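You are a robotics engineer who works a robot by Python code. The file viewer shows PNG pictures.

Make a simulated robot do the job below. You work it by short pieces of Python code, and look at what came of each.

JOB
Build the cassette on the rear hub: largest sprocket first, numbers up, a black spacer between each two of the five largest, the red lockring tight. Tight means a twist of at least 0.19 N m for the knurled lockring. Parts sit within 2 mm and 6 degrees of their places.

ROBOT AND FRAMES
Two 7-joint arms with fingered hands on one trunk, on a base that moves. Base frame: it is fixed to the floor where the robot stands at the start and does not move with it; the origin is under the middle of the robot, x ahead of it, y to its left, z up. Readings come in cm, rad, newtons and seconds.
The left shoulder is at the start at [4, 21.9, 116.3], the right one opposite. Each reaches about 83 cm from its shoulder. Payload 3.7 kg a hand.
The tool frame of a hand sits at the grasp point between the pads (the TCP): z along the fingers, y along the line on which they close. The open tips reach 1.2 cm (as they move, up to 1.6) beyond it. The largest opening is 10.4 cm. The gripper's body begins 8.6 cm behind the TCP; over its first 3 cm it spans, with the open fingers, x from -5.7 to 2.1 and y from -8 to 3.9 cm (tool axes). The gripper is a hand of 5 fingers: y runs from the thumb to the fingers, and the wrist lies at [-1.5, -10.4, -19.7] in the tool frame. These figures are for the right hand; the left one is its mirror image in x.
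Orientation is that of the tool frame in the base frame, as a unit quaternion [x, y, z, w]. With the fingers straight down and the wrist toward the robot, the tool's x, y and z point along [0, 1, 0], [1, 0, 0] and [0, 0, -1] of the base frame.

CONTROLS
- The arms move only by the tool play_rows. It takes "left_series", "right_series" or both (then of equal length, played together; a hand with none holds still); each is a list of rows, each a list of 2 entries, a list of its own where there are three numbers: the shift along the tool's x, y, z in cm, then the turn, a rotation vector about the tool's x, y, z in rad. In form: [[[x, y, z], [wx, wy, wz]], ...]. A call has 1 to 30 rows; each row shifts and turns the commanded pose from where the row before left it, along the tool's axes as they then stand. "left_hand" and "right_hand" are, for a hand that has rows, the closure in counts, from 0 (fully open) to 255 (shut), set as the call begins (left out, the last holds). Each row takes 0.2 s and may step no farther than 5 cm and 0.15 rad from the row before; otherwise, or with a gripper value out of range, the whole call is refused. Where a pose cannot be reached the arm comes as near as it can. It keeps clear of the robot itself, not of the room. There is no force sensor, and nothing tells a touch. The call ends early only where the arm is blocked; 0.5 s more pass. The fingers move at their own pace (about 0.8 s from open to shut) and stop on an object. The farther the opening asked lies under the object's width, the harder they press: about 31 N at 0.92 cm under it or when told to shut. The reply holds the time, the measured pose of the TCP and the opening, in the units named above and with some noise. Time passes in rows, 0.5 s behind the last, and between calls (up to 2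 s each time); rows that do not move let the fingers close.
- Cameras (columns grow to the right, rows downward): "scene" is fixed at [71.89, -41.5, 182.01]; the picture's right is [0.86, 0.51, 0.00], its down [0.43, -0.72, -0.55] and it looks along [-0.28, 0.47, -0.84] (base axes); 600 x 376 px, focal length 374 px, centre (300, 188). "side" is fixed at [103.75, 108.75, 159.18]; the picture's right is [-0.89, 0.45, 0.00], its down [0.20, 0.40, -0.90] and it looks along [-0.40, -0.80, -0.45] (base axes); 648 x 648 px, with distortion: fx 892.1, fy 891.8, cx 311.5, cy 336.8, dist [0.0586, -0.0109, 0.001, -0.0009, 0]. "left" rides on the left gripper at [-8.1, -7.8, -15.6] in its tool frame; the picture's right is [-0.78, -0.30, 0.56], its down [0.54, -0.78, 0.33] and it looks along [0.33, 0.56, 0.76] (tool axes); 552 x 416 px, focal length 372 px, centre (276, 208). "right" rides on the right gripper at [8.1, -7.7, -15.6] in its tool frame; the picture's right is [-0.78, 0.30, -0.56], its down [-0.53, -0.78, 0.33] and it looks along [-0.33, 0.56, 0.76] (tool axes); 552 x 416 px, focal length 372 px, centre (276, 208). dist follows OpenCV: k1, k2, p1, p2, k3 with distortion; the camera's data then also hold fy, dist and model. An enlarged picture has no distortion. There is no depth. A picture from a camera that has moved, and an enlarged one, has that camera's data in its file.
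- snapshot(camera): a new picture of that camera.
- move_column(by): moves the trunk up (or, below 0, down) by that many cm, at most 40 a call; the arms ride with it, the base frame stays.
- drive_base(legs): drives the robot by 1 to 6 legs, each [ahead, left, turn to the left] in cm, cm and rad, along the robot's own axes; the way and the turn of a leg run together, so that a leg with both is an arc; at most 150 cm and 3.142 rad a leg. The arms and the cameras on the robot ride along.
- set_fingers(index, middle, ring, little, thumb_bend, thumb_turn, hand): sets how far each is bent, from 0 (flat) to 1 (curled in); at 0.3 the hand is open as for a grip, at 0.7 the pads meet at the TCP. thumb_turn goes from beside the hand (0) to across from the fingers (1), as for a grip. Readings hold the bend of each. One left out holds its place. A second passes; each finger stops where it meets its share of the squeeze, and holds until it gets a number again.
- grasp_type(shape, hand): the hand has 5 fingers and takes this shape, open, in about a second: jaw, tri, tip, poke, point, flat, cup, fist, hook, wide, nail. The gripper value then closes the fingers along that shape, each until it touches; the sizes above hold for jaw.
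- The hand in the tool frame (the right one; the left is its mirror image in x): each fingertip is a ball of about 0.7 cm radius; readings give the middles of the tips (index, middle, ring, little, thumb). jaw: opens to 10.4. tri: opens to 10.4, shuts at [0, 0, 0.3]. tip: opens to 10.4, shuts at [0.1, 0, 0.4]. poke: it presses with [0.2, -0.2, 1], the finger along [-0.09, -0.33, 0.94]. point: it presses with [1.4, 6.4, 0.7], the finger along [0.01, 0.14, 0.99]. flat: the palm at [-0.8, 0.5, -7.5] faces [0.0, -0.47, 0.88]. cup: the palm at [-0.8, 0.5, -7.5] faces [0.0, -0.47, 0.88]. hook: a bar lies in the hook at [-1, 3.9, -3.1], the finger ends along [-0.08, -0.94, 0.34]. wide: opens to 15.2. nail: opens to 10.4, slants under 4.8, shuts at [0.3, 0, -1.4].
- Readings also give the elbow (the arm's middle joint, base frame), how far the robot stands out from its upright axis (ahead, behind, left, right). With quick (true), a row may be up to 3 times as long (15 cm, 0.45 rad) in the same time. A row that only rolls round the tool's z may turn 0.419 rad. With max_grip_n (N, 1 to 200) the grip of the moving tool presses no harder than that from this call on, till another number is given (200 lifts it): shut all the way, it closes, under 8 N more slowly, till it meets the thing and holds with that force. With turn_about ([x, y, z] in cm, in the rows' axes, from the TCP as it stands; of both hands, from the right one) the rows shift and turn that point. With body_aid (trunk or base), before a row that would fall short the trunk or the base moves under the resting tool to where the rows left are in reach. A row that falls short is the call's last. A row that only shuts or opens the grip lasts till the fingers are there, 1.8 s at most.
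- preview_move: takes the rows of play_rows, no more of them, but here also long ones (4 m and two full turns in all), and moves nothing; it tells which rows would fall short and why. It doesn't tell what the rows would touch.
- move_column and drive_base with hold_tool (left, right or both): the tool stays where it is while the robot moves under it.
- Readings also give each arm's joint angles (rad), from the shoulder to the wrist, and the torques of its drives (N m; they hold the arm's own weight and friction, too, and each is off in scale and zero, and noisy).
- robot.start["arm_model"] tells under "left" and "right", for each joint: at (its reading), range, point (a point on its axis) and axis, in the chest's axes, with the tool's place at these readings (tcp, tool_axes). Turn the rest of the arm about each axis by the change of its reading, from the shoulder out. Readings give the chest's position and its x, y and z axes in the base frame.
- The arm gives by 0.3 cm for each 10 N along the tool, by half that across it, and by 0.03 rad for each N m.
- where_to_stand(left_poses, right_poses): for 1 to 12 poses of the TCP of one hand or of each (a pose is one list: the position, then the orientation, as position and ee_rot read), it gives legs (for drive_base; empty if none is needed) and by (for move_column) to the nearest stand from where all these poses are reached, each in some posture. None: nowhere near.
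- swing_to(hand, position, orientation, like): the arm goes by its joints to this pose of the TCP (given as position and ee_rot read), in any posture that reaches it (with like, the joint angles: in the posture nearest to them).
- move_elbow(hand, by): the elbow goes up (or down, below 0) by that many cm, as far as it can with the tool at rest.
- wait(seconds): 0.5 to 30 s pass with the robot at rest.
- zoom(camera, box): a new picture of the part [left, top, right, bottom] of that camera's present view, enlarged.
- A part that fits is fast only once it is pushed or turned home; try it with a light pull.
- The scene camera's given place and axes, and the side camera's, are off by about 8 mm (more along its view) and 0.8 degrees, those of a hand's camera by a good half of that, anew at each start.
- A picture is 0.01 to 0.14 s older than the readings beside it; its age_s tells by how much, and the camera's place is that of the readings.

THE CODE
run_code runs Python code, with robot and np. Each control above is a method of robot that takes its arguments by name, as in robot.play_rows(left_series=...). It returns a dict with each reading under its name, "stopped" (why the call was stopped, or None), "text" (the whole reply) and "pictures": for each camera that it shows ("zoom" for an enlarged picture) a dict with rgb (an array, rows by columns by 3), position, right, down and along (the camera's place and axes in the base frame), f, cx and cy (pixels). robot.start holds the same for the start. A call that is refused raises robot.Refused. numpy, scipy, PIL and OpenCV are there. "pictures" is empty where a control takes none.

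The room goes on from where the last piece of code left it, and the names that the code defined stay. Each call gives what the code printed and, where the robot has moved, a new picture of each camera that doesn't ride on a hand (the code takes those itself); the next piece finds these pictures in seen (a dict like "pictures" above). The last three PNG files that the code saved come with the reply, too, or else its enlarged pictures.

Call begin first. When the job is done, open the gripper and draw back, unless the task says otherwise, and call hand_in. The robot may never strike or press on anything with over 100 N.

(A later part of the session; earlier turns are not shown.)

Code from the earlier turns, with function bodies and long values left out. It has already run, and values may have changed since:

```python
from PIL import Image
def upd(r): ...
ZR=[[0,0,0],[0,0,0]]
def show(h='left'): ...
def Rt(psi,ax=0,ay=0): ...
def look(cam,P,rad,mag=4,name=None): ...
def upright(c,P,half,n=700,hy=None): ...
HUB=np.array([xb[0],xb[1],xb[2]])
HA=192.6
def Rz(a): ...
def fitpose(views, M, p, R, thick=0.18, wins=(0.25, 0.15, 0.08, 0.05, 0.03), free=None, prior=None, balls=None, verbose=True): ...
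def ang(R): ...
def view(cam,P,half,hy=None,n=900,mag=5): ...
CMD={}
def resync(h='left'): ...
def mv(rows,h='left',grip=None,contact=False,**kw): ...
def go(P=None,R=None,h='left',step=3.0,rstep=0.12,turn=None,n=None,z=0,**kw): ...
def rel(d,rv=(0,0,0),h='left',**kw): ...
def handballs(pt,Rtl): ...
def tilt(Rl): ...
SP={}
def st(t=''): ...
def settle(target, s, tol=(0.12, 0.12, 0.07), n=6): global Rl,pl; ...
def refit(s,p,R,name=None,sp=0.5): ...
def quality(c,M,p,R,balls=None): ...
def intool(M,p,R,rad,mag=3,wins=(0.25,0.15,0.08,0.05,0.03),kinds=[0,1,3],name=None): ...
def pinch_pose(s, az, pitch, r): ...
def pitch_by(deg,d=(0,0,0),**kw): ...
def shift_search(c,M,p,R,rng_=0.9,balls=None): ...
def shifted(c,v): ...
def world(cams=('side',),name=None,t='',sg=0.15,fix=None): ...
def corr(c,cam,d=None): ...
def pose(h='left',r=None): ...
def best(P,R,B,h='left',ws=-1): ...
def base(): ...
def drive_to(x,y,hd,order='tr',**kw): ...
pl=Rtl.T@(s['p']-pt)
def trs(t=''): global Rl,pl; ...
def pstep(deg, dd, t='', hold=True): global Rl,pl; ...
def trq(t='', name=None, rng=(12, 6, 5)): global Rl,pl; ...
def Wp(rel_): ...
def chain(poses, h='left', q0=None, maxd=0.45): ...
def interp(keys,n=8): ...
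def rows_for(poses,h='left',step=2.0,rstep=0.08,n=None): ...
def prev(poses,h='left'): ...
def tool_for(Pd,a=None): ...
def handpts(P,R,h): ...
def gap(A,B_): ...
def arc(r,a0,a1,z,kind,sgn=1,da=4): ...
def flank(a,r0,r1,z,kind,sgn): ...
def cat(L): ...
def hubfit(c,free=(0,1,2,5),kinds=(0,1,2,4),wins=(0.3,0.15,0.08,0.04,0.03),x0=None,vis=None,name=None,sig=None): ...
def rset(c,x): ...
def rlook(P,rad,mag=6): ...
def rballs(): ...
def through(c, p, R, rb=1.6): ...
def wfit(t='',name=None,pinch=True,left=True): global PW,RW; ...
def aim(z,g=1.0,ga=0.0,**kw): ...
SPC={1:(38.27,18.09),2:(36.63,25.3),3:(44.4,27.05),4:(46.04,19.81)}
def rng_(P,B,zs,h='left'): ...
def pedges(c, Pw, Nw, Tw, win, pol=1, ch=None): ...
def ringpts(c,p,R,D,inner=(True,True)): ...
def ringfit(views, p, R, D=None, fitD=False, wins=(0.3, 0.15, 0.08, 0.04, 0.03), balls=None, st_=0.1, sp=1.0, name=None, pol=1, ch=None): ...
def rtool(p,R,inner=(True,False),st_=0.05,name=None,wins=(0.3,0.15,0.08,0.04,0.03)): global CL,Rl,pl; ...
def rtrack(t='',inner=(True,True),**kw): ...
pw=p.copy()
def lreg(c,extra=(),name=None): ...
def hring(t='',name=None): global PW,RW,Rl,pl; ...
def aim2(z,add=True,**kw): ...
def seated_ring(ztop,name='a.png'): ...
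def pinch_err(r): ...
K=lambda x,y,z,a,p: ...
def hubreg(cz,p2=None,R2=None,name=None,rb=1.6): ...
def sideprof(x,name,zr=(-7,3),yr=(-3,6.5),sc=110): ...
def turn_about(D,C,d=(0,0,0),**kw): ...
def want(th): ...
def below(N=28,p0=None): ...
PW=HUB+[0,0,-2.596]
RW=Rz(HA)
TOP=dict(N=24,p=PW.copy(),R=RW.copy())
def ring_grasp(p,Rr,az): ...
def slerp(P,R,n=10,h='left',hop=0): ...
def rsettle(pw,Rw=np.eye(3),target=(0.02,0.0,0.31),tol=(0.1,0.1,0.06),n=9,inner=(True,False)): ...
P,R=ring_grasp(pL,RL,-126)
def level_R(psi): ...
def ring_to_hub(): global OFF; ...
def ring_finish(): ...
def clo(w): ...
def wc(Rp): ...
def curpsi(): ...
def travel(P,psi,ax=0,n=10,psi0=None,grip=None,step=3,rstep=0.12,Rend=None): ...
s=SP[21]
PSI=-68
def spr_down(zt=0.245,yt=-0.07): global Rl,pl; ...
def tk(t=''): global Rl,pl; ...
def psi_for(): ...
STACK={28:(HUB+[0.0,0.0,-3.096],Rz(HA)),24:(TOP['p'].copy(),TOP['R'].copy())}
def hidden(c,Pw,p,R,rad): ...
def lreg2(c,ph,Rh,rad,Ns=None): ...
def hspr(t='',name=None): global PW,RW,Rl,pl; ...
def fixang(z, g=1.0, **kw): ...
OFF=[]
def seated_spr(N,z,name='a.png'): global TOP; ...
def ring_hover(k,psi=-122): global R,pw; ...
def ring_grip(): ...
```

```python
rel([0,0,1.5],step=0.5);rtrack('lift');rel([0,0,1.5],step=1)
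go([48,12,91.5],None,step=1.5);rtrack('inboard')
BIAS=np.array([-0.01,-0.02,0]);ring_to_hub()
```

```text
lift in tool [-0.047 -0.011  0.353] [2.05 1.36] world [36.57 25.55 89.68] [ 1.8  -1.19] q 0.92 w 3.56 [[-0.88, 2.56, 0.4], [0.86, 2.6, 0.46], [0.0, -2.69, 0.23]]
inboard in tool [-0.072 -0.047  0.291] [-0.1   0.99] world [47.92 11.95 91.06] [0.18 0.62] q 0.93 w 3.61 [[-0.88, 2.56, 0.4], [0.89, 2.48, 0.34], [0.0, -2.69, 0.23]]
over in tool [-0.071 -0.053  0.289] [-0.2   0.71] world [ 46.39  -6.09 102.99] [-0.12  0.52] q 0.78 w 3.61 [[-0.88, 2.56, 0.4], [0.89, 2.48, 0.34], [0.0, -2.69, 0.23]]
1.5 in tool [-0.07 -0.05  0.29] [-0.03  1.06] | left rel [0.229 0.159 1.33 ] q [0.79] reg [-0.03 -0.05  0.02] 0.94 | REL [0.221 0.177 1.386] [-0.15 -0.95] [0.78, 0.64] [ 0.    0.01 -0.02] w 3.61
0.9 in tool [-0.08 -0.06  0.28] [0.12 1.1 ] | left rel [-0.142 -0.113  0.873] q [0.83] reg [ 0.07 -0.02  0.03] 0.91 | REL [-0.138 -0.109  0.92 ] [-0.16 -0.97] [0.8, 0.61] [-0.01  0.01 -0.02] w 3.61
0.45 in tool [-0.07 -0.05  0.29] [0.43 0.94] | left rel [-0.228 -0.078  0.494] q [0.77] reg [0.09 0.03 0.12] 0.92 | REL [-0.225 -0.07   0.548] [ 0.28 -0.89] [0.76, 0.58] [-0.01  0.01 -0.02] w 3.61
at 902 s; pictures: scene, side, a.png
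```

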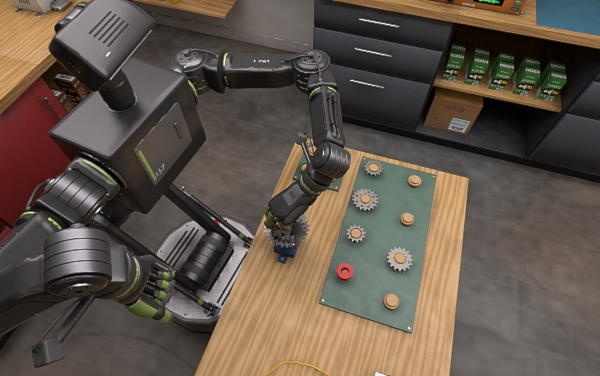

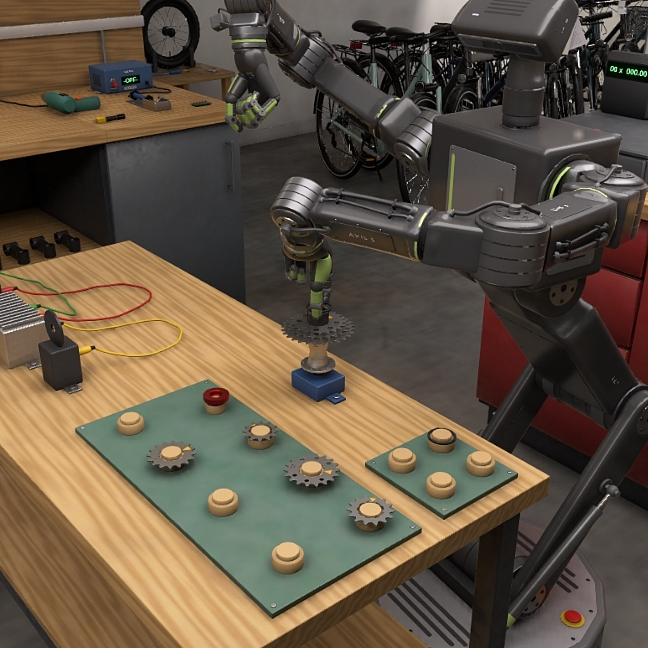

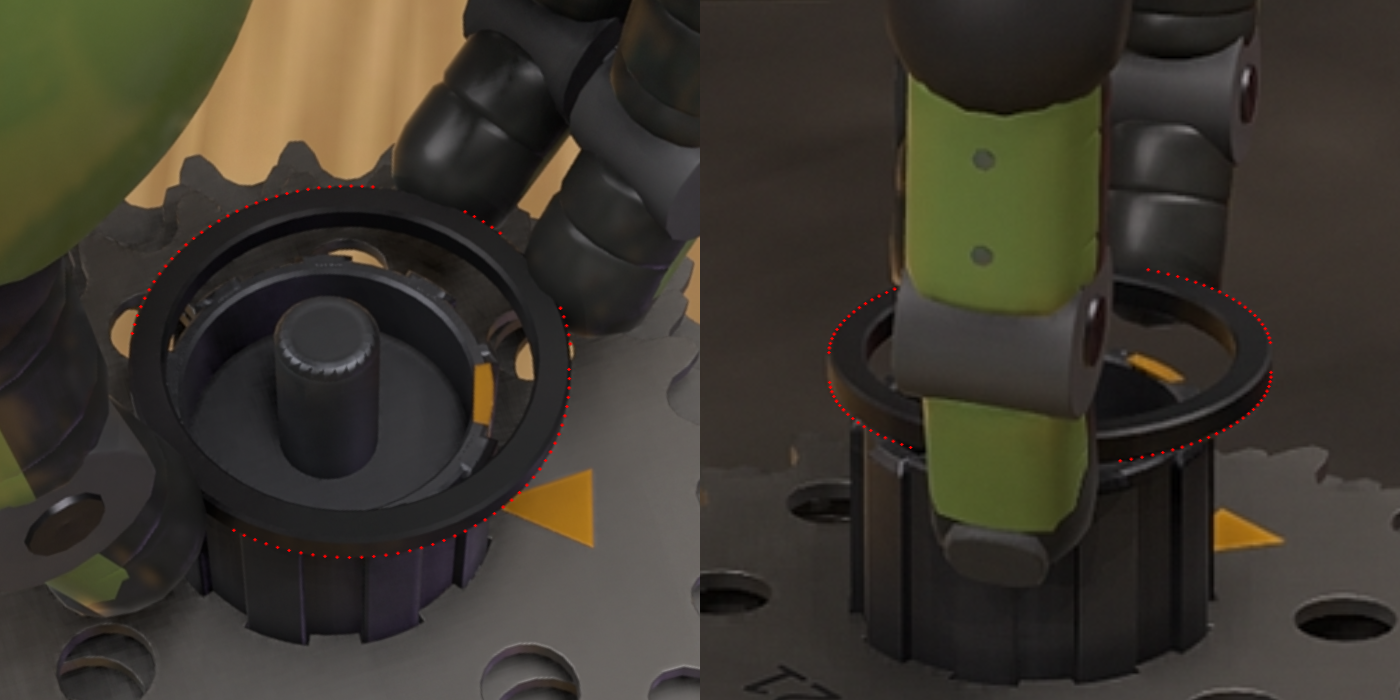

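```python
def converge(meas,zhi=0.7,zlo=0.42,n=5,tol=0.09):
    for i in range(n):
        z=zhi if PW[2]-HUB[2]<(zhi+zlo)/2 else zlo
        aim2(z,step=0.3);meas('c%d'%i)
        if z==zlo and np.hypot(*(PW-HUB-BIAS)[:2])<tol: return True
    return False
OFF=OFF[1:];print(converge(hring,zhi=0.8,zlo=0.48,n=6))
```

```text
c0 in tool [-0.07 -0.05  0.29] [0.05 1.06] | left rel [-0.07  -0.067  0.787] q [0.84] reg [-0.    0.12  0.02] 0.90 | REL [-0.064 -0.061  0.839] [-0.15 -0.84] [0.8, 0.65] [-0.01  0.02 -0.02] w 3.61
c1 in tool [-0.06 -0.03  0.33] [0.05 1.03] | left rel [ 0.025 -0.014  0.386] q [0.75] reg [0.03 0.08 0.03] 0.91 | REL [0.019 0.015 0.481] [ 0.15 -1.1 ] [0.73, 0.53] [-0.    0.02 -0.02] w 3.61
True
at 904 s; pictures: scene, side, 3082_zoom.png, 3083_zoom.png, 3085_zoom.png
```

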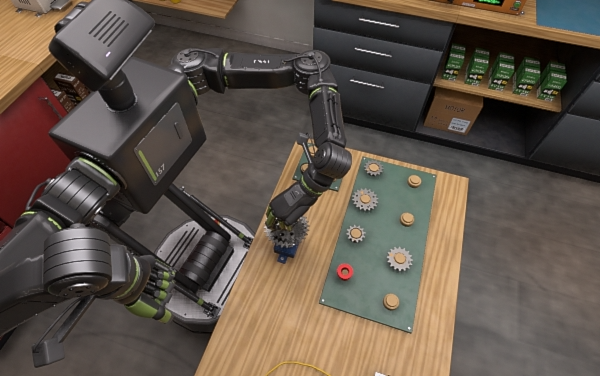

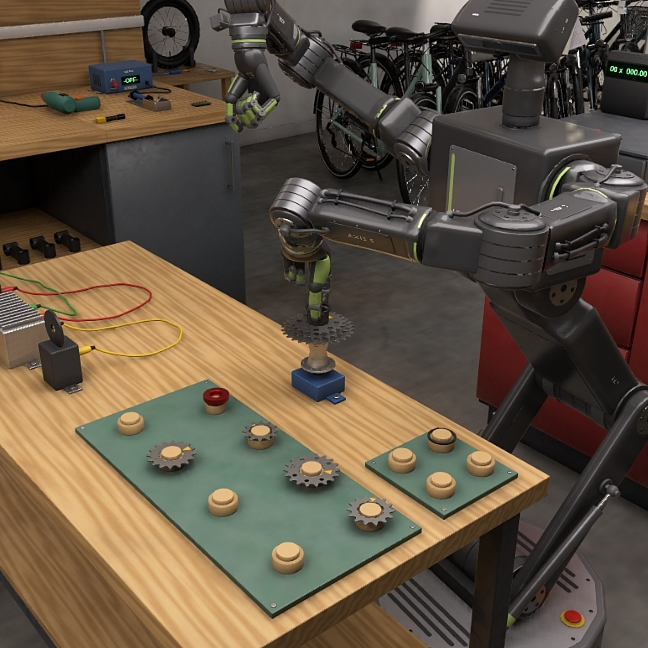

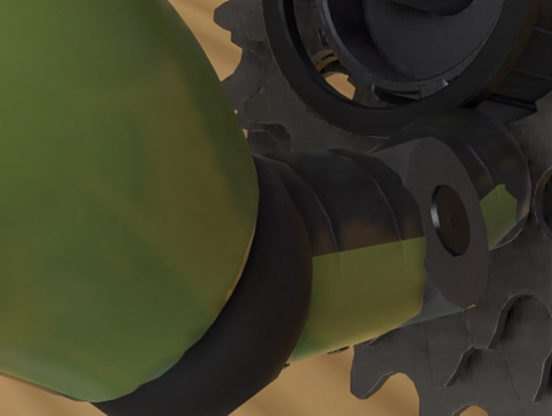

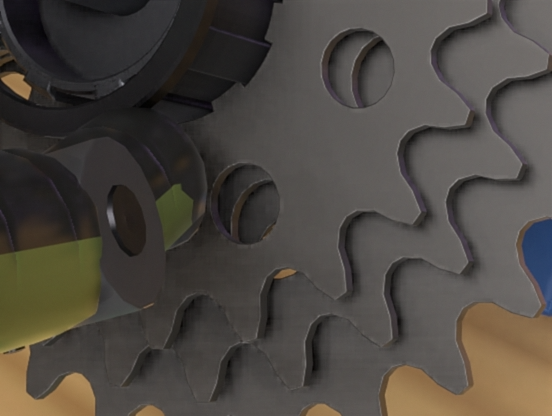

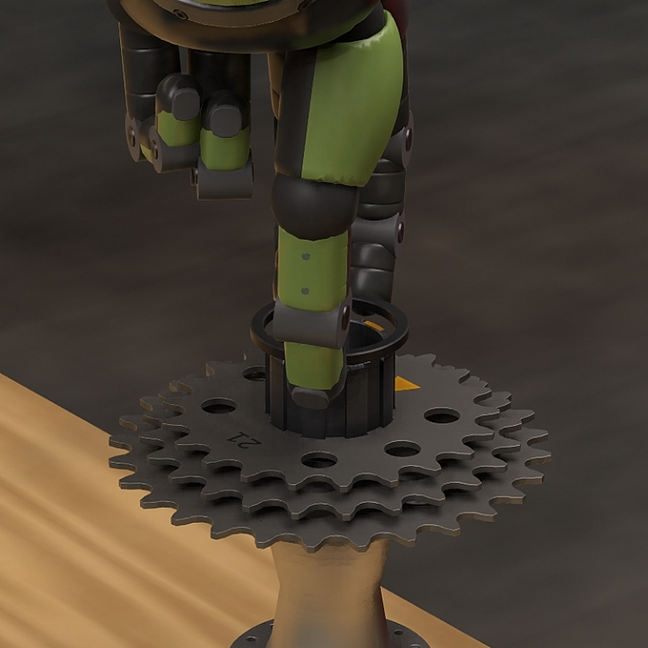

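```python
aim2(0.08,step=0.2);hring('0.08','a.png')
if np.hypot(*(PW-HUB-BIAS)[:2])<0.06 and PW[2]-HUB[2]<0.2 and np.abs(tilt(RW)).max()<3.5: ring_finish()
```

```text
0.08 in tool [-0.08 -0.05  0.28] [0.15 0.82] | left rel [ 0.007 -0.005  0.075] q [0.73] reg [-0.09 -0.01  0.03] 0.90 | REL [ 0.011 -0.001  0.123] [ 0.16 -0.76] [0.74, 0.46] [-0.01  0.01 -0.02] w 3.61
down in tool [-0.06 -0.09  0.4 ] [3.12 3.34] | left rel [-0.017  0.001 -0.726] q [0.41] reg [-0.07 -0.    0.05] 0.87 | REL [-0.022  0.023 -0.686] [ 2.12 -4.35] [0.39, 0.44] [-0.  0. -0.] w 3.61
low in tool [-0.06 -0.    0.32] [-0.7   0.96] | left rel [-0.034 -0.121 -1.077] q [0.39] reg [-0.06 -0.1   0.05] 0.85 | REL [-0.041 -0.065 -0.997] [-0.23 -0.75] [0.33, 0.7] [ 0.    0.01 -0.01] w 3.61
ring [-0.022 -0.01  -1.778] [0.11 0.07] [0.99, 1.0]
at 909 s; pictures: scene, side, a.png, b.png
```

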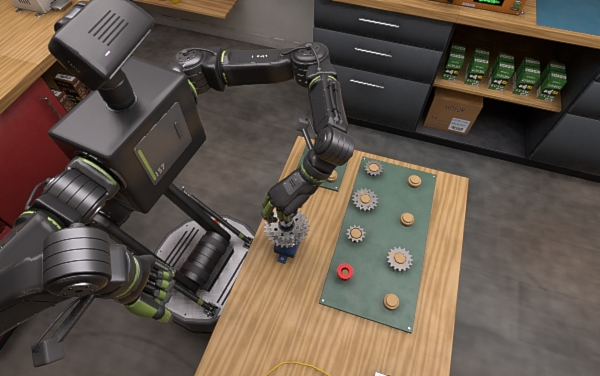

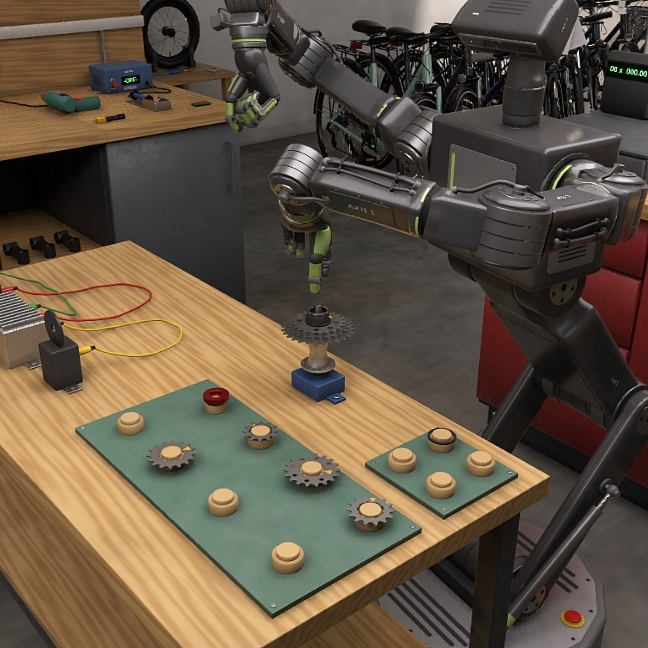

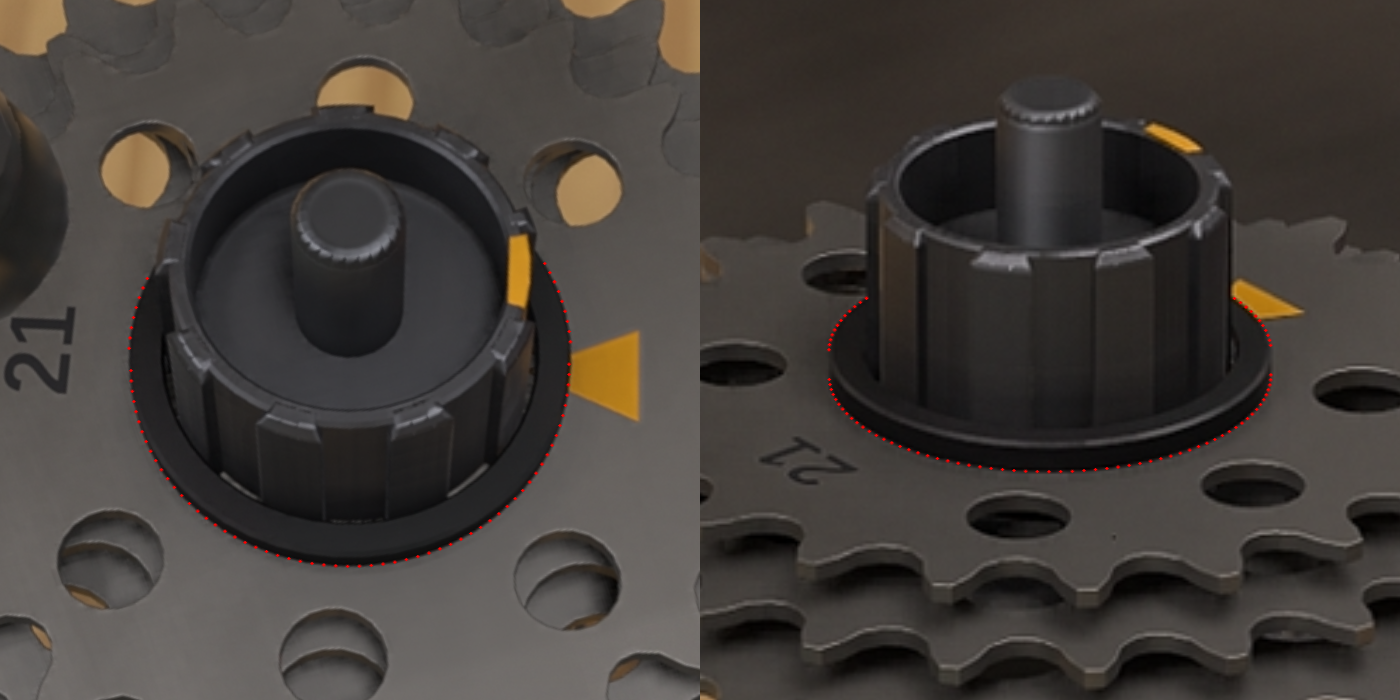

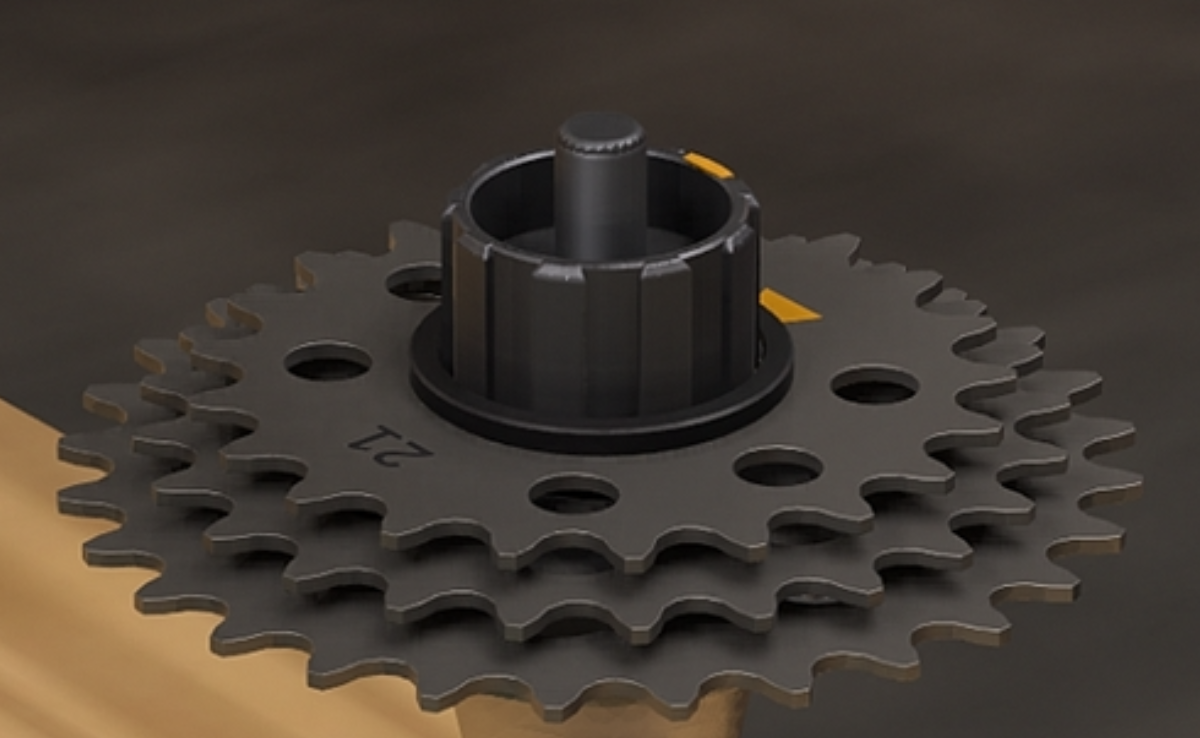

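```python
def spr_hover(N,psi,zt=0.27):
    global s,PSI
    s=SP[N];PSI=psi;resync('left');p0=CMD['left'][0];go([p0[0],p0[1],max(p0[2],105)],None)
    travel([s['p'][0],s['p'][1],104],psi,grip=clo(wc(s['Rp'])+1.4));go(s['p']+[0,0,4.5],Rt(psi),step=2.5,max_grip_n=5);show()
    refit(s,s['p'],s['R'],sp=0.3);spr_down(zt)
    Image.fromarray(view('side',s['p']+[0,0,1],6.5,4.5,1100,6)['rgb']).save('a.png')
spr_hover(18,-40)
```

```text
left p [58.78 17.09 92.36] yaw -39.69 z [ 0.  0. -1.] w 8.78 q [ 1.66  0.88 -1.86  1.51  1.8  -0.73 -0.26] elb [ 26.  38. 118.]
fit n [405, 504] med mm [0.039, 0.074] shifts [[-0.076, 0.073, -0.126], [0.0, -0.0, 0.0]]
[58.97306017 17.21126453 87.93942158] [0.12 0.1 ] 138.49992786828454
[-0.08068901 -0.18061846  1.73466721]
  settle [ 0.022 -0.138  0.314] [ 0.13 -0.06]
pre w 7.9 p [58.88, 17.11, 88.01] tips [[-0.92, 4.52, 0.42], [0.86, 4.46, 0.42], [2.51, -0.67, -5.66], [-0.05, -4.6, 0.27]] bend [0.41, 0.41, 0.95, 0.96, 0.39, 0.99]
in tool [ 0.012 -0.066  0.353] tilt [ 0.17 -0.  ] world [58.877 17.142 87.753] ang 138.62 wtilt [0.09 0.1 ] w 7.9
   ball centre below top face: I 0.12 M 0.11 T -0.03
at 919 s; pictures: scene, side, a.png
```

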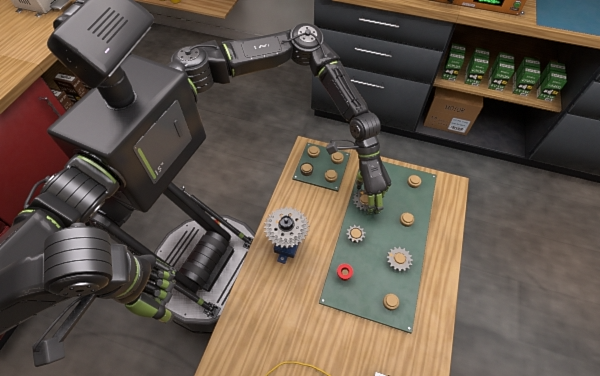

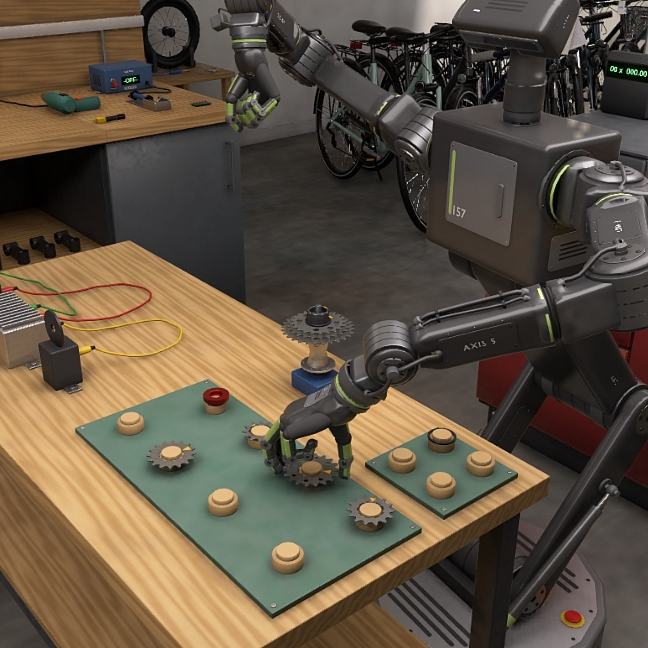

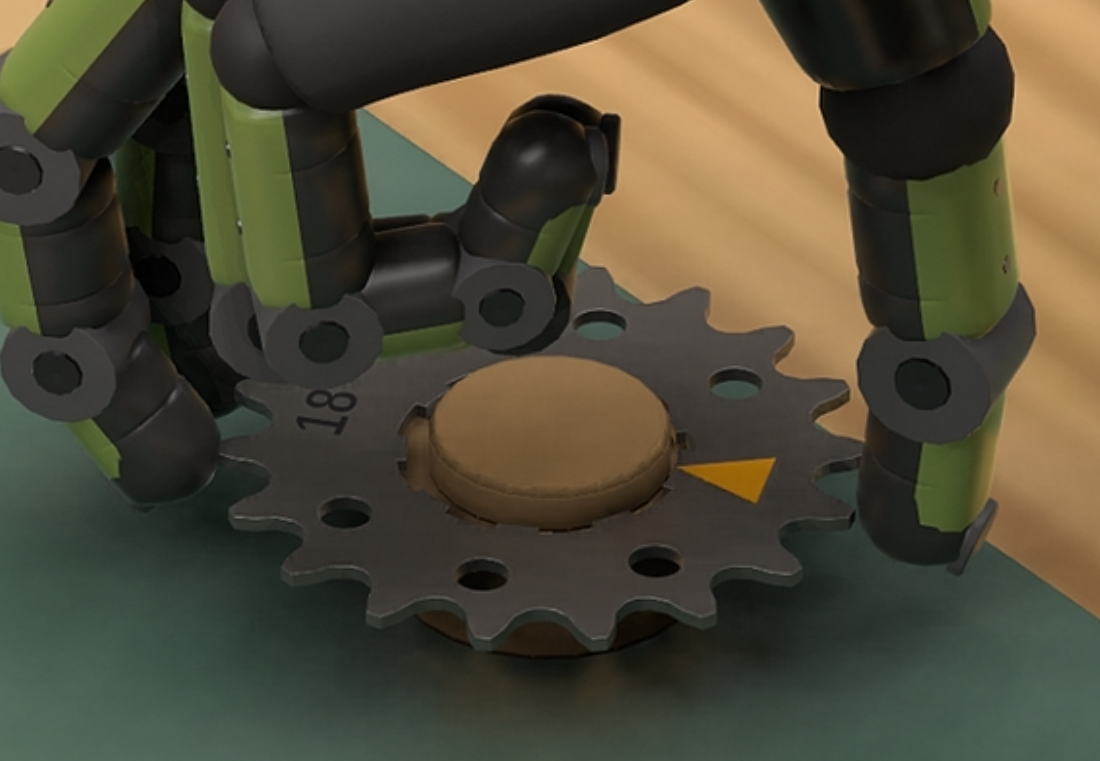

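```python
def spr_grip(zt=0.25,F=7):
    settle((0,-0.07,zt),s,tol=(0.1,0.12,0.05),n=9);tk('pre')
    mv([ZR]*3,grip=255,contact=True,max_grip_n=5);tk('5N')
    if F>5: mv([ZR]*2,grip=255,contact=True,max_grip_n=F);tk('%dN'%F)
    rel([0,0,0.3],contact=True);tk('up');upd(robot.wait(seconds=3));tk('wait')
    Image.fromarray(view('side',s['p']+[0,0,1],6.5,4.5,1100,6)['rgb']).save('a.png')
spr_grip()
```

```text
settle [ 0.013 -0.065  0.355] [ 0.18 -0.01]
  settle [ 0.04  -0.056  0.359] [ 0.17 -0.05]
  settle [-0.026 -0.007  0.253] [ 0.16 -0.05]
pre in tool [-0.03 -0.01  0.25] [ 0.16 -0.05] depth [0.22, 0.22, 0.07] w 7.95 | world [58.84 17.2  87.76] ang 138.67 [0.06 0.09] q0.89
5N in tool [-0.04 -0.23  0.17] [ 0.96 -0.03] depth [0.27, 0.34, 0.15] w 7.03 | world [58.66 17.32 87.83] ang 138.69 [0.58 0.67] q0.89
7N in tool [-0.07 -0.22  0.16] [ 0.81 -0.07] depth [0.28, 0.36, 0.18] w 6.86 | world [58.65 17.3  87.83] ang 139.29 [0.44 0.58] q0.89
up in tool [-0.06 -0.24  0.12] [ 1.64 -0.36] depth [0.35, 0.4, 0.21] w 6.83 | world [58.69 17.18 88.08] ang 139.34 [0.73 1.39] q0.90
wait in tool [-0.03 -0.21  0.14] [3.38 0.03] depth [0.34, 0.33, 0.29] w 6.83 | world [58.73 17.2  88.06] ang 138.91 [2.15 2.49] q0.90
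at 927 s; pictures: scene, side, a.png
```

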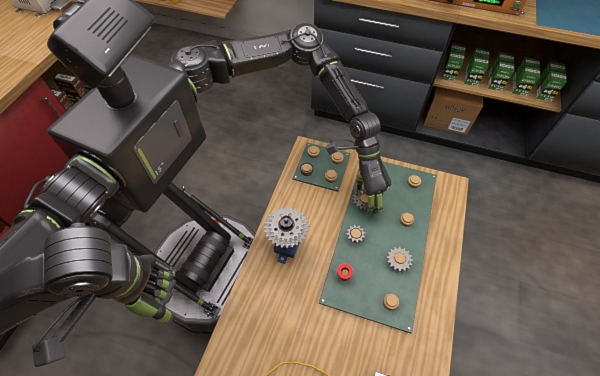

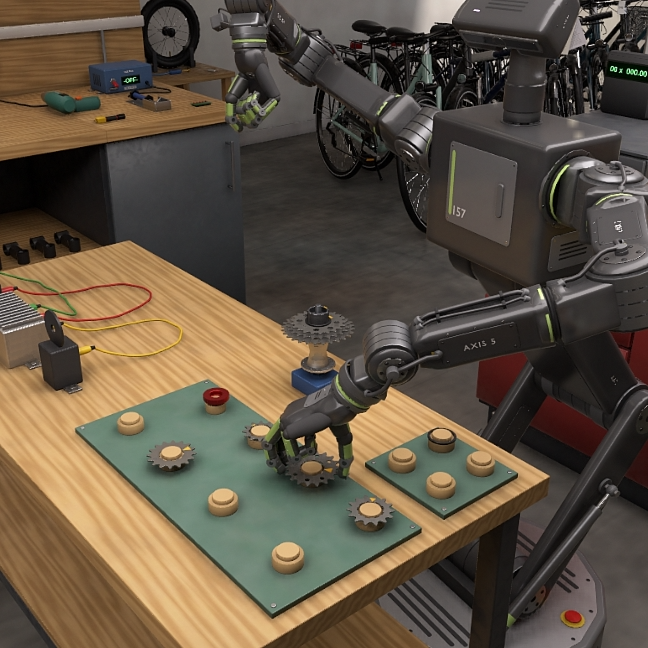

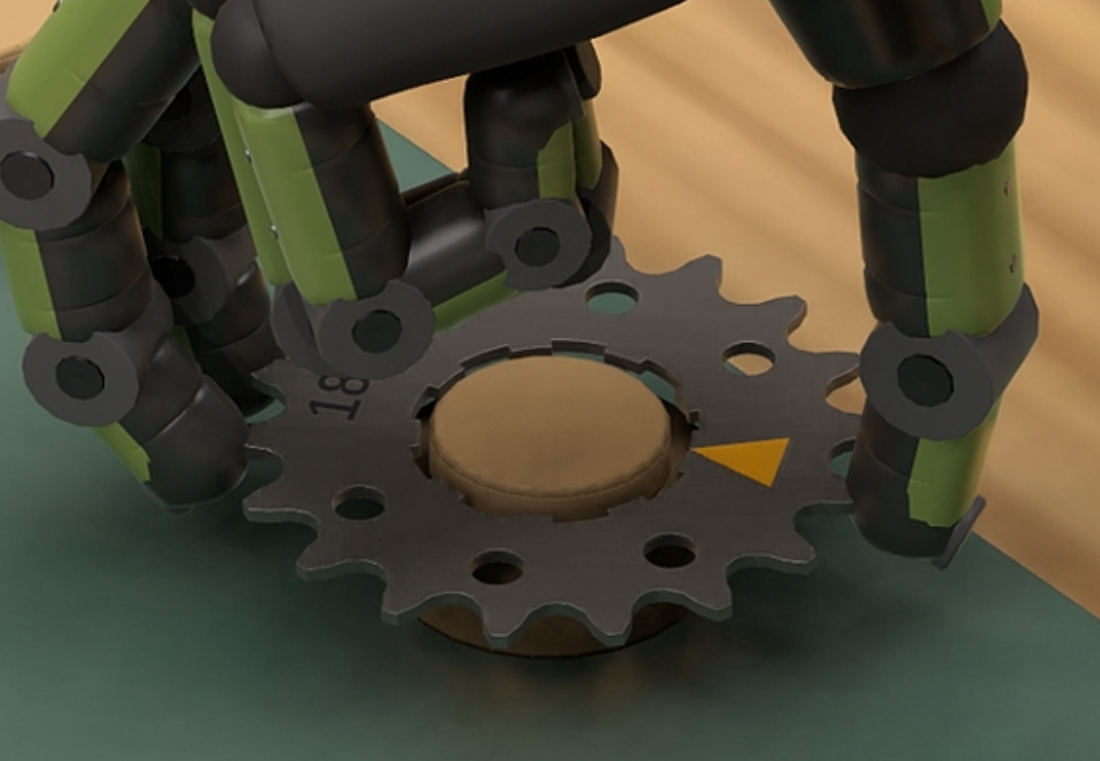

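```python
rel([0,0,-0.25],contact=True);tk('down')
mv([ZR]*3,grip=clo(wc(s['Rp'])+0.6),contact=True,max_grip_n=5)
go(None,Rt(PSI,-1.0),contact=True)
pl,Rl,p_,R_,c=intool(s['M'],s['p'],s['R'],s['Rp']+1);print(p_,tilt(R_),ang(R_));refit(s,s['p'],s['R'],sp=0.3)
def spr_grip(zt=0.33,F=5,yt=-0.12):
    settle((0,yt,zt),s,tol=(0.1,0.12,0.045),n=9);tk('pre')
    mv([ZR]*3,grip=255,contact=True,max_grip_n=5);tk('5N')
    if F>5: mv([ZR]*2,grip=255,contact=True,max_grip_n=F);tk('%dN'%F)
    rel([0,0,0.3],contact=True);tk('up');upd(robot.wait(seconds=3));tk('wait')
    Image.fromarray(view('side',s['p']+[0,0,1],6.5,4.5,1100,6)['rgb']).save('a.png')
spr_grip(F=6)
```

```text
down in tool [-0.03 -0.2   0.15] [ 3.56 -0.02] depth [0.34, 0.33, 0.28] w 6.83 | world [58.79 17.24 87.92] ang 138.99 [2.21 2.69] q0.91
[58.73913775 17.27177805 87.79616654] [-0.03  0.05] 138.89520625516045
fit n [346, 442] med mm [0.033, 0.085] shifts [[-0.072, 0.068, -0.098], [0.0, -0.0, 0.0]]
[58.80196857 17.20286061 87.90692204] [0.12 0.08] 138.9060080991986
  settle [-0.041 -0.208  0.245] [0.28 1.  ]
  searched: q 0.09 -> 0.90
  settle [-0.01  -0.13   0.282] [0.3 1. ]
  settle [-0.081 -0.201  0.332] [0.27 1.03]
pre in tool [-0.08 -0.2   0.33] [0.25 1.05] depth [0.03, 0.05, 0.09] w 7.71 | world [58.7  17.23 87.69] ang 139.00 [0.05 0.09] q0.91
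5N in tool [-0.08 -0.06  0.27] [0.31 0.84] depth [0.09, 0.04, 0.19] w 7.18 | world [58.82 17.15 87.75] ang 138.93 [-0.08  0.25] q0.91
6N in tool [-0.1  -0.07  0.25] [0.18 0.55] depth [0.12, 0.08, 0.19] w 7.07 | world [58.8  17.14 87.76] ang 138.68 [-0.38  0.33] q0.91
up in tool [-0.09 -0.04  0.27] [1.03 0.61] depth [0.12, 0.05, 0.18] w 7.07 | world [58.9  17.27 88.26] ang 138.54 [0.09 0.94] q0.92
wait in tool [-0.08 -0.05  0.29] [-1.21  0.97] depth [0.04, 0.04, 0.18] w 7.18 | world [58.9  17.28 88.21] ang 138.77 [-1.04 -1.02] q0.91
at 938 s; pictures: scene, side, a.png
```

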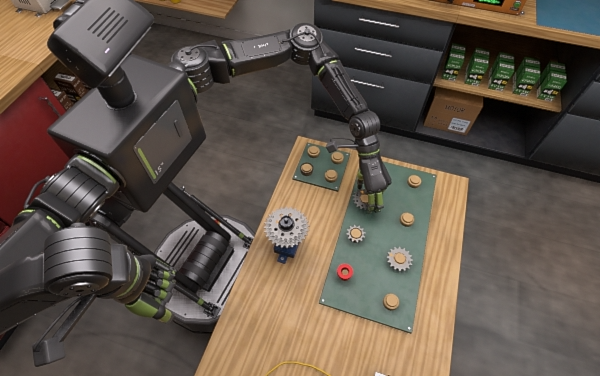

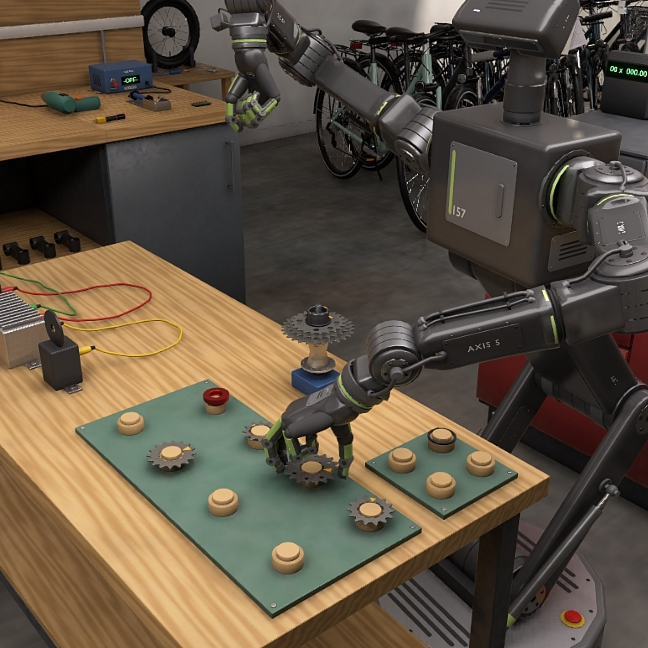

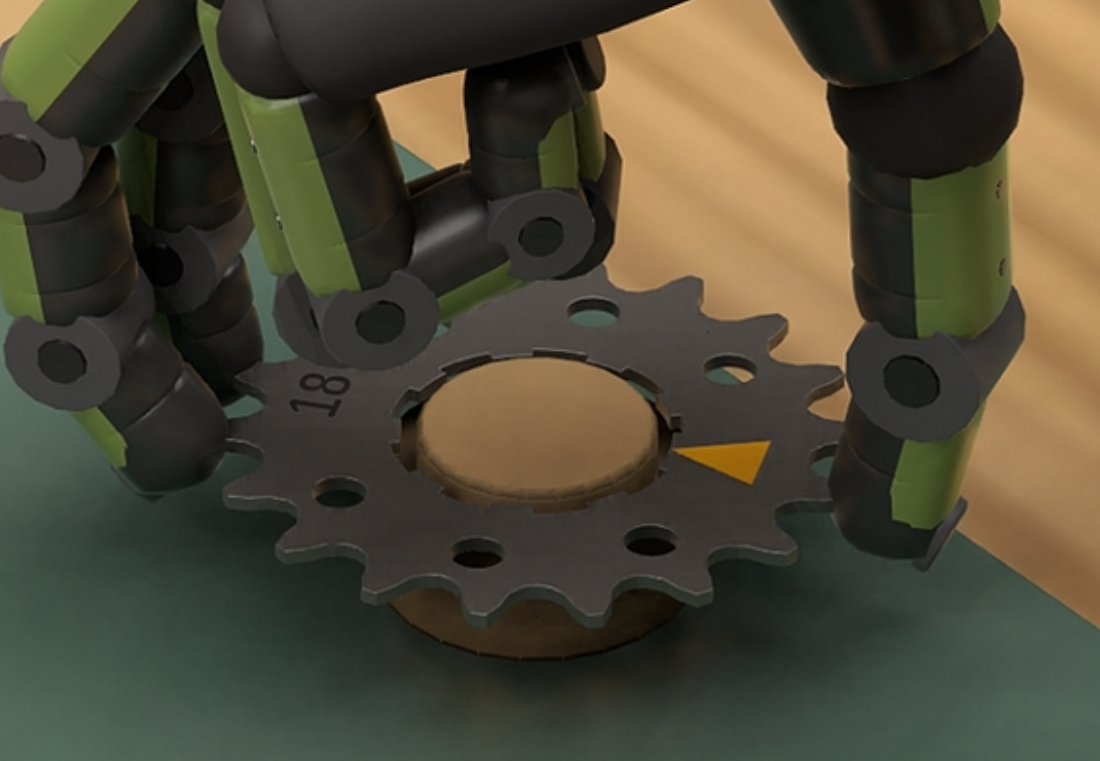

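```python
def spr_carry(via=(57.5,3.5)):
    global OFF
    rel([0,0,3.2],step=0.8);tk('lift')
    travel([via[0],via[1],93],psi_for(),step=1.6,rstep=0.08,Rend=tool_for(HUB)[1]);tk('carried')
    go([via[0],via[1],103.3],None,step=1.6)
    go(*tool_for(HUB+[0,0,3.2]),step=1.6);tk('over');show()
    go(*tool_for(HUB+[0,0,1.7]),step=0.8);OFF=[];hspr('1.7')
BIAS=np.array([-0.015,-0.015,0])
spr_carry()
fixang(1.0,step=0.4);hspr('1.0')
aim2(0.45,step=0.3);hspr('0.45','a.png')
```

```text
lift in tool [-0.07 -0.04  0.31] [-1.3   0.91] depth [0.02, 0.02, 0.16] w 7.18 | world [58.69 17.25 91.34] ang 138.82 [-1.01 -1.1 ] q0.88
carried in tool [-0.08 -0.05  0.29] [-1.12  1.03] depth [0.03, 0.03, 0.18] w 7.18 | world [57.67  3.28 92.49] ang 192.68 [-0.05 -0.11] q0.85
over in tool [-0.09 -0.04  0.31] [-1.41  0.94] depth [0.02, 0.02, 0.16] w 7.18 | world [ 46.49  -6.07 102.8 ] ang 192.79 [-0.14 -0.44] q0.82
left p [ 46.47  -6.14 103.17] yaw 14.39 z [ 0.0254 -0.0096 -0.9996] w 7.18 q [ 1.98  0.29 -1.75  2.05  1.26 -1.55  1.93] elb [ 34.  22. 128.]
1.7 tool [-0.09 -0.05  0.31] [-1.37  0.91] [0.03, 0.03, 0.16] | L [ 0.24 -0.06  1.8 ] S [0.3  0.06 1.81] | REL [ 0.252 -0.035  1.759] [0.19 0.27] dang 0.15 (l 0.08 s 0.22) q 0.88 0.58 [([0.17, -0.06, 0.12], 0.95, np.float64(-0.1)), ([0.2, 0.0, 0.01], 0.93, np.float64(-0.0))]
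1.0 tool [-0.09 -0.05  0.3 ] [-1.35  0.89] [0.03, 0.04, 0.16] | L [-0.02 -0.03  1.09] S [0.03 0.06 1.09] | REL [-0.004 -0.009  1.048] [-0.18  0.07] dang 0.21 (l 0.21 s 0.21) q 0.89 0.61 [([0.03, 0.07, 0.18], 0.96, np.float64(0.0)), ([0.06, 0.14, 0.07], 0.98, np.float64(0.1))]
0.45 tool [-0.09 -0.04  0.31] [-1.38  0.88] [0.03, 0.03, 0.16] | L [-0.03  0.07  0.53] S [0.03 0.18 0.54] | REL [-0.02   0.086  0.496] [-0.17 -0.05] dang 0.22 (l 0.19 s 0.24) q 0.89 0.59 [([-0.0, -0.02, 0.22], 0.94, np.float64(-0.0)), ([0.02, 0.04, 0.11], 0.97, np.float64(0.0))]
at 951 s; pictures: scene, side, a.png
```

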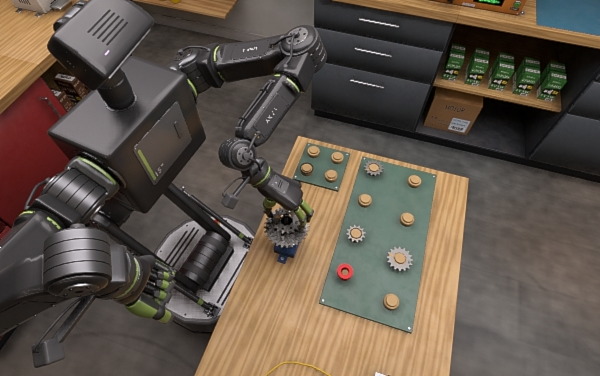

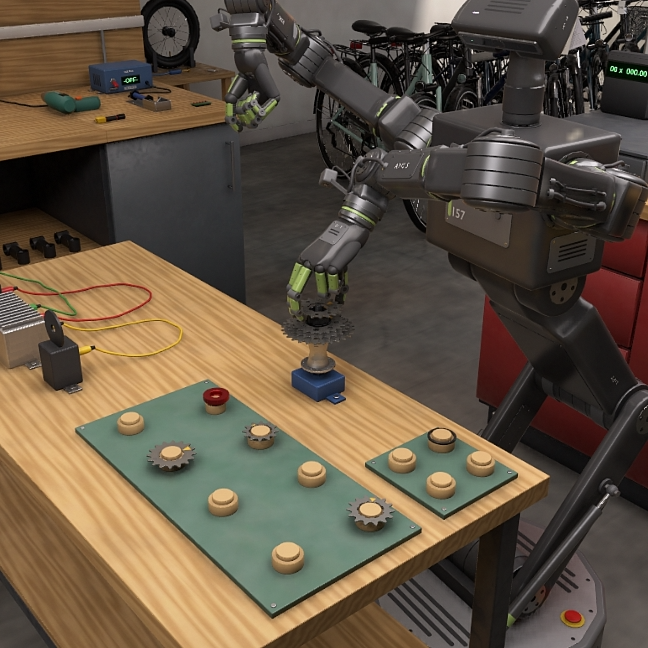

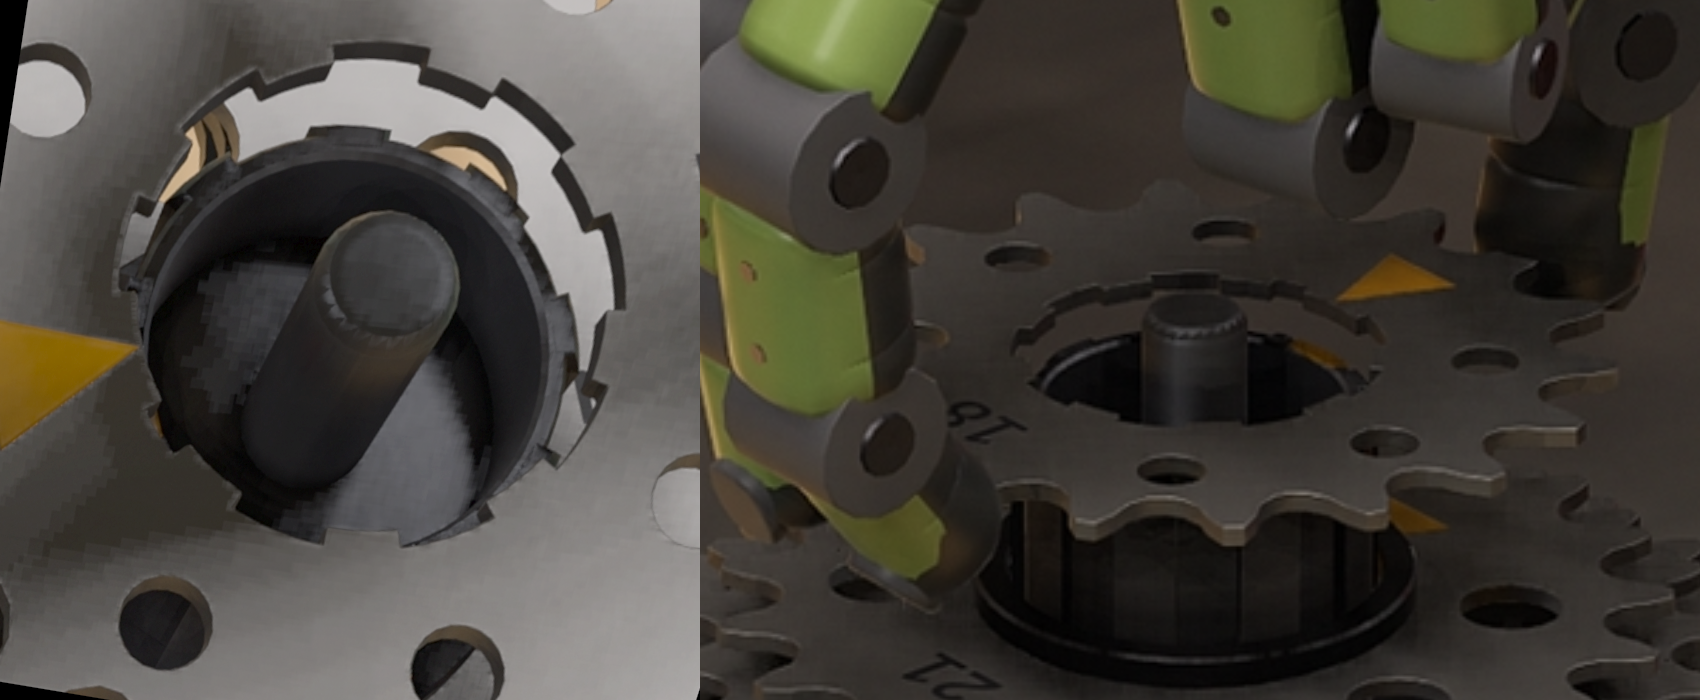

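```python
aim2(0.02,step=0.16);hspr('0.0','a.png')
```

```text
0.0 tool [-0.09 -0.04  0.27] [-0.13  0.82] [0.09, 0.05, 0.19] | L [-0.11  0.02  0.13] S [-0.05  0.13  0.15] | REL [-0.101  0.03   0.103] [-0.6   1.13] dang 0.21 (l 0.17 s 0.24) q 0.87 0.63 [([0.04, -0.01, 0.13], 0.95, np.float64(-0.0)), ([0.07, 0.05, 0.03], 0.98, np.float64(0.1))]
at 951 s; pictures: scene, side, a.png
```

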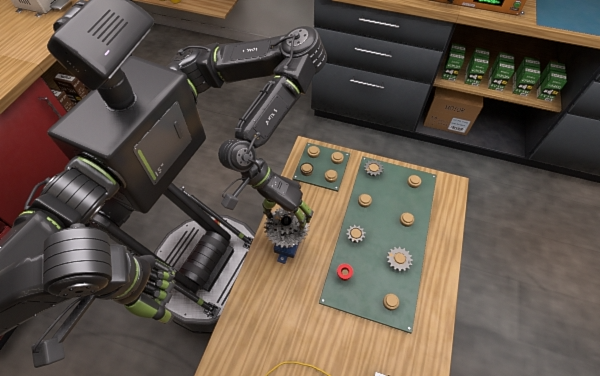

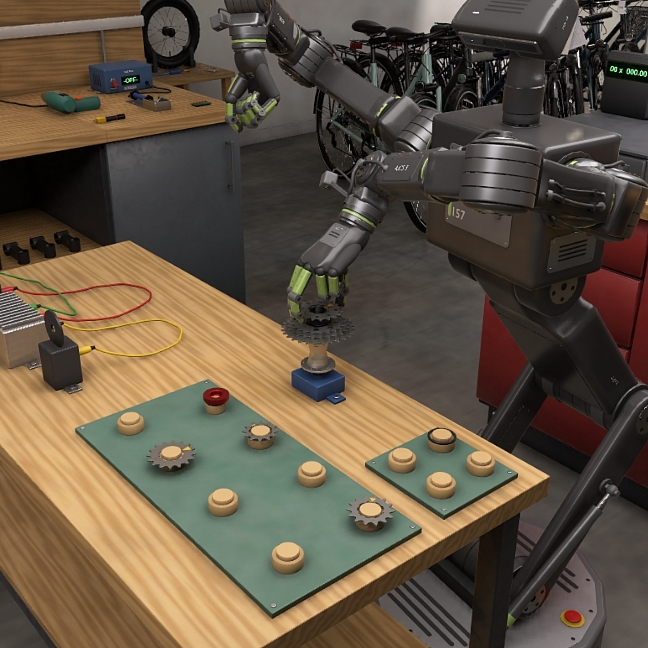

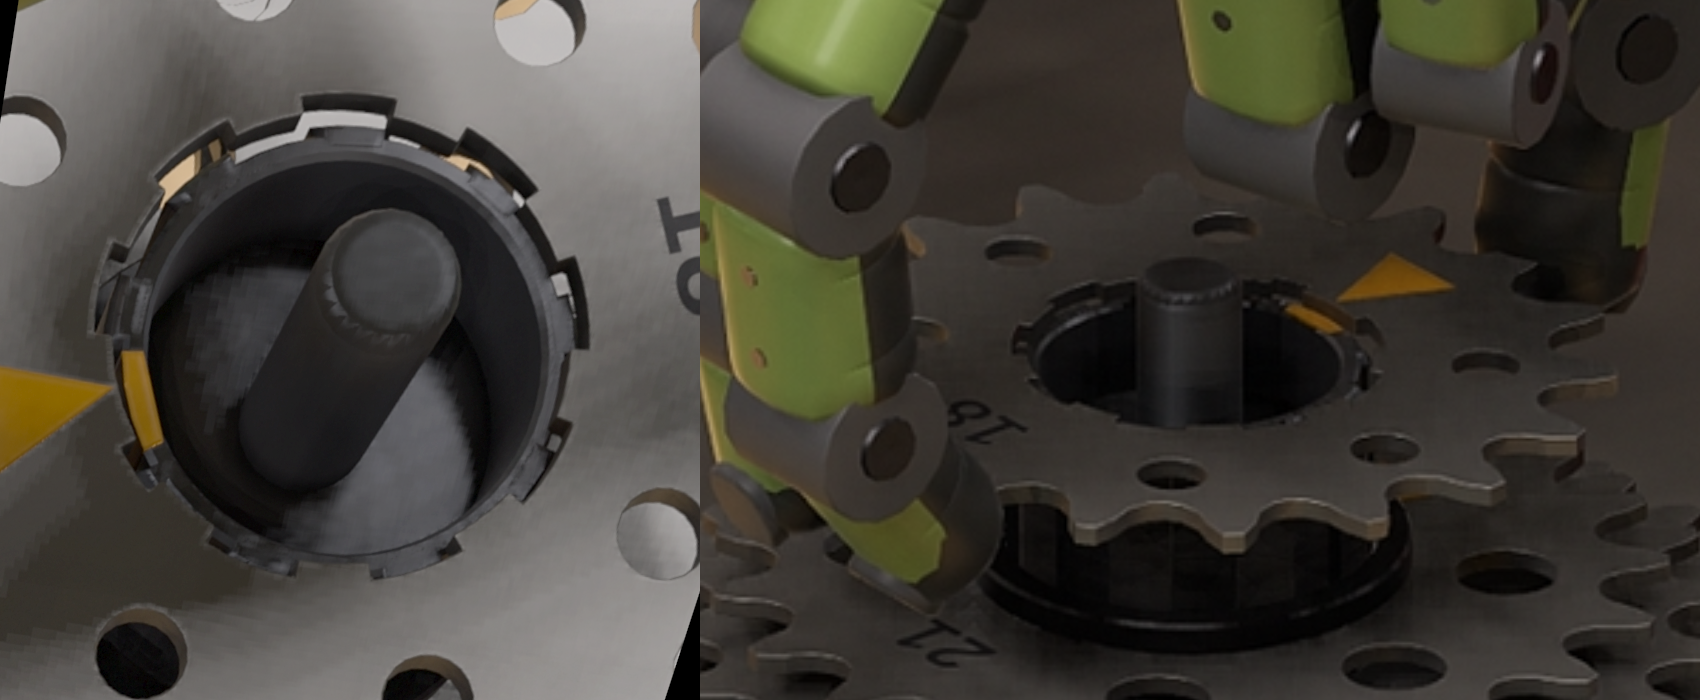

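```python
def nudge(dz,g=0.85):
    d=(HUB+BIAS-PW)*g;d[2]=dz;rel(d,contact=True)
nudge(-0.1);hspr('n1','a.png')
```

```text
n1 tool [-0.09 -0.04  0.28] [-0.25  0.91] [0.06, 0.03, 0.18] | L [-0.05 -0.03  0.02] S [-0.01  0.06  0.02] | REL [-0.041 -0.009 -0.011] [-0.4   1.04] dang 0.12 (l 0.03 s 0.21) q 0.86 0.60 [([0.09, -0.13, 0.29], 0.95, np.float64(-0.2)), ([0.12, -0.07, 0.18], 0.96, np.float64(-0.1))]
at 952 s; pictures: scene, side, a.png
```

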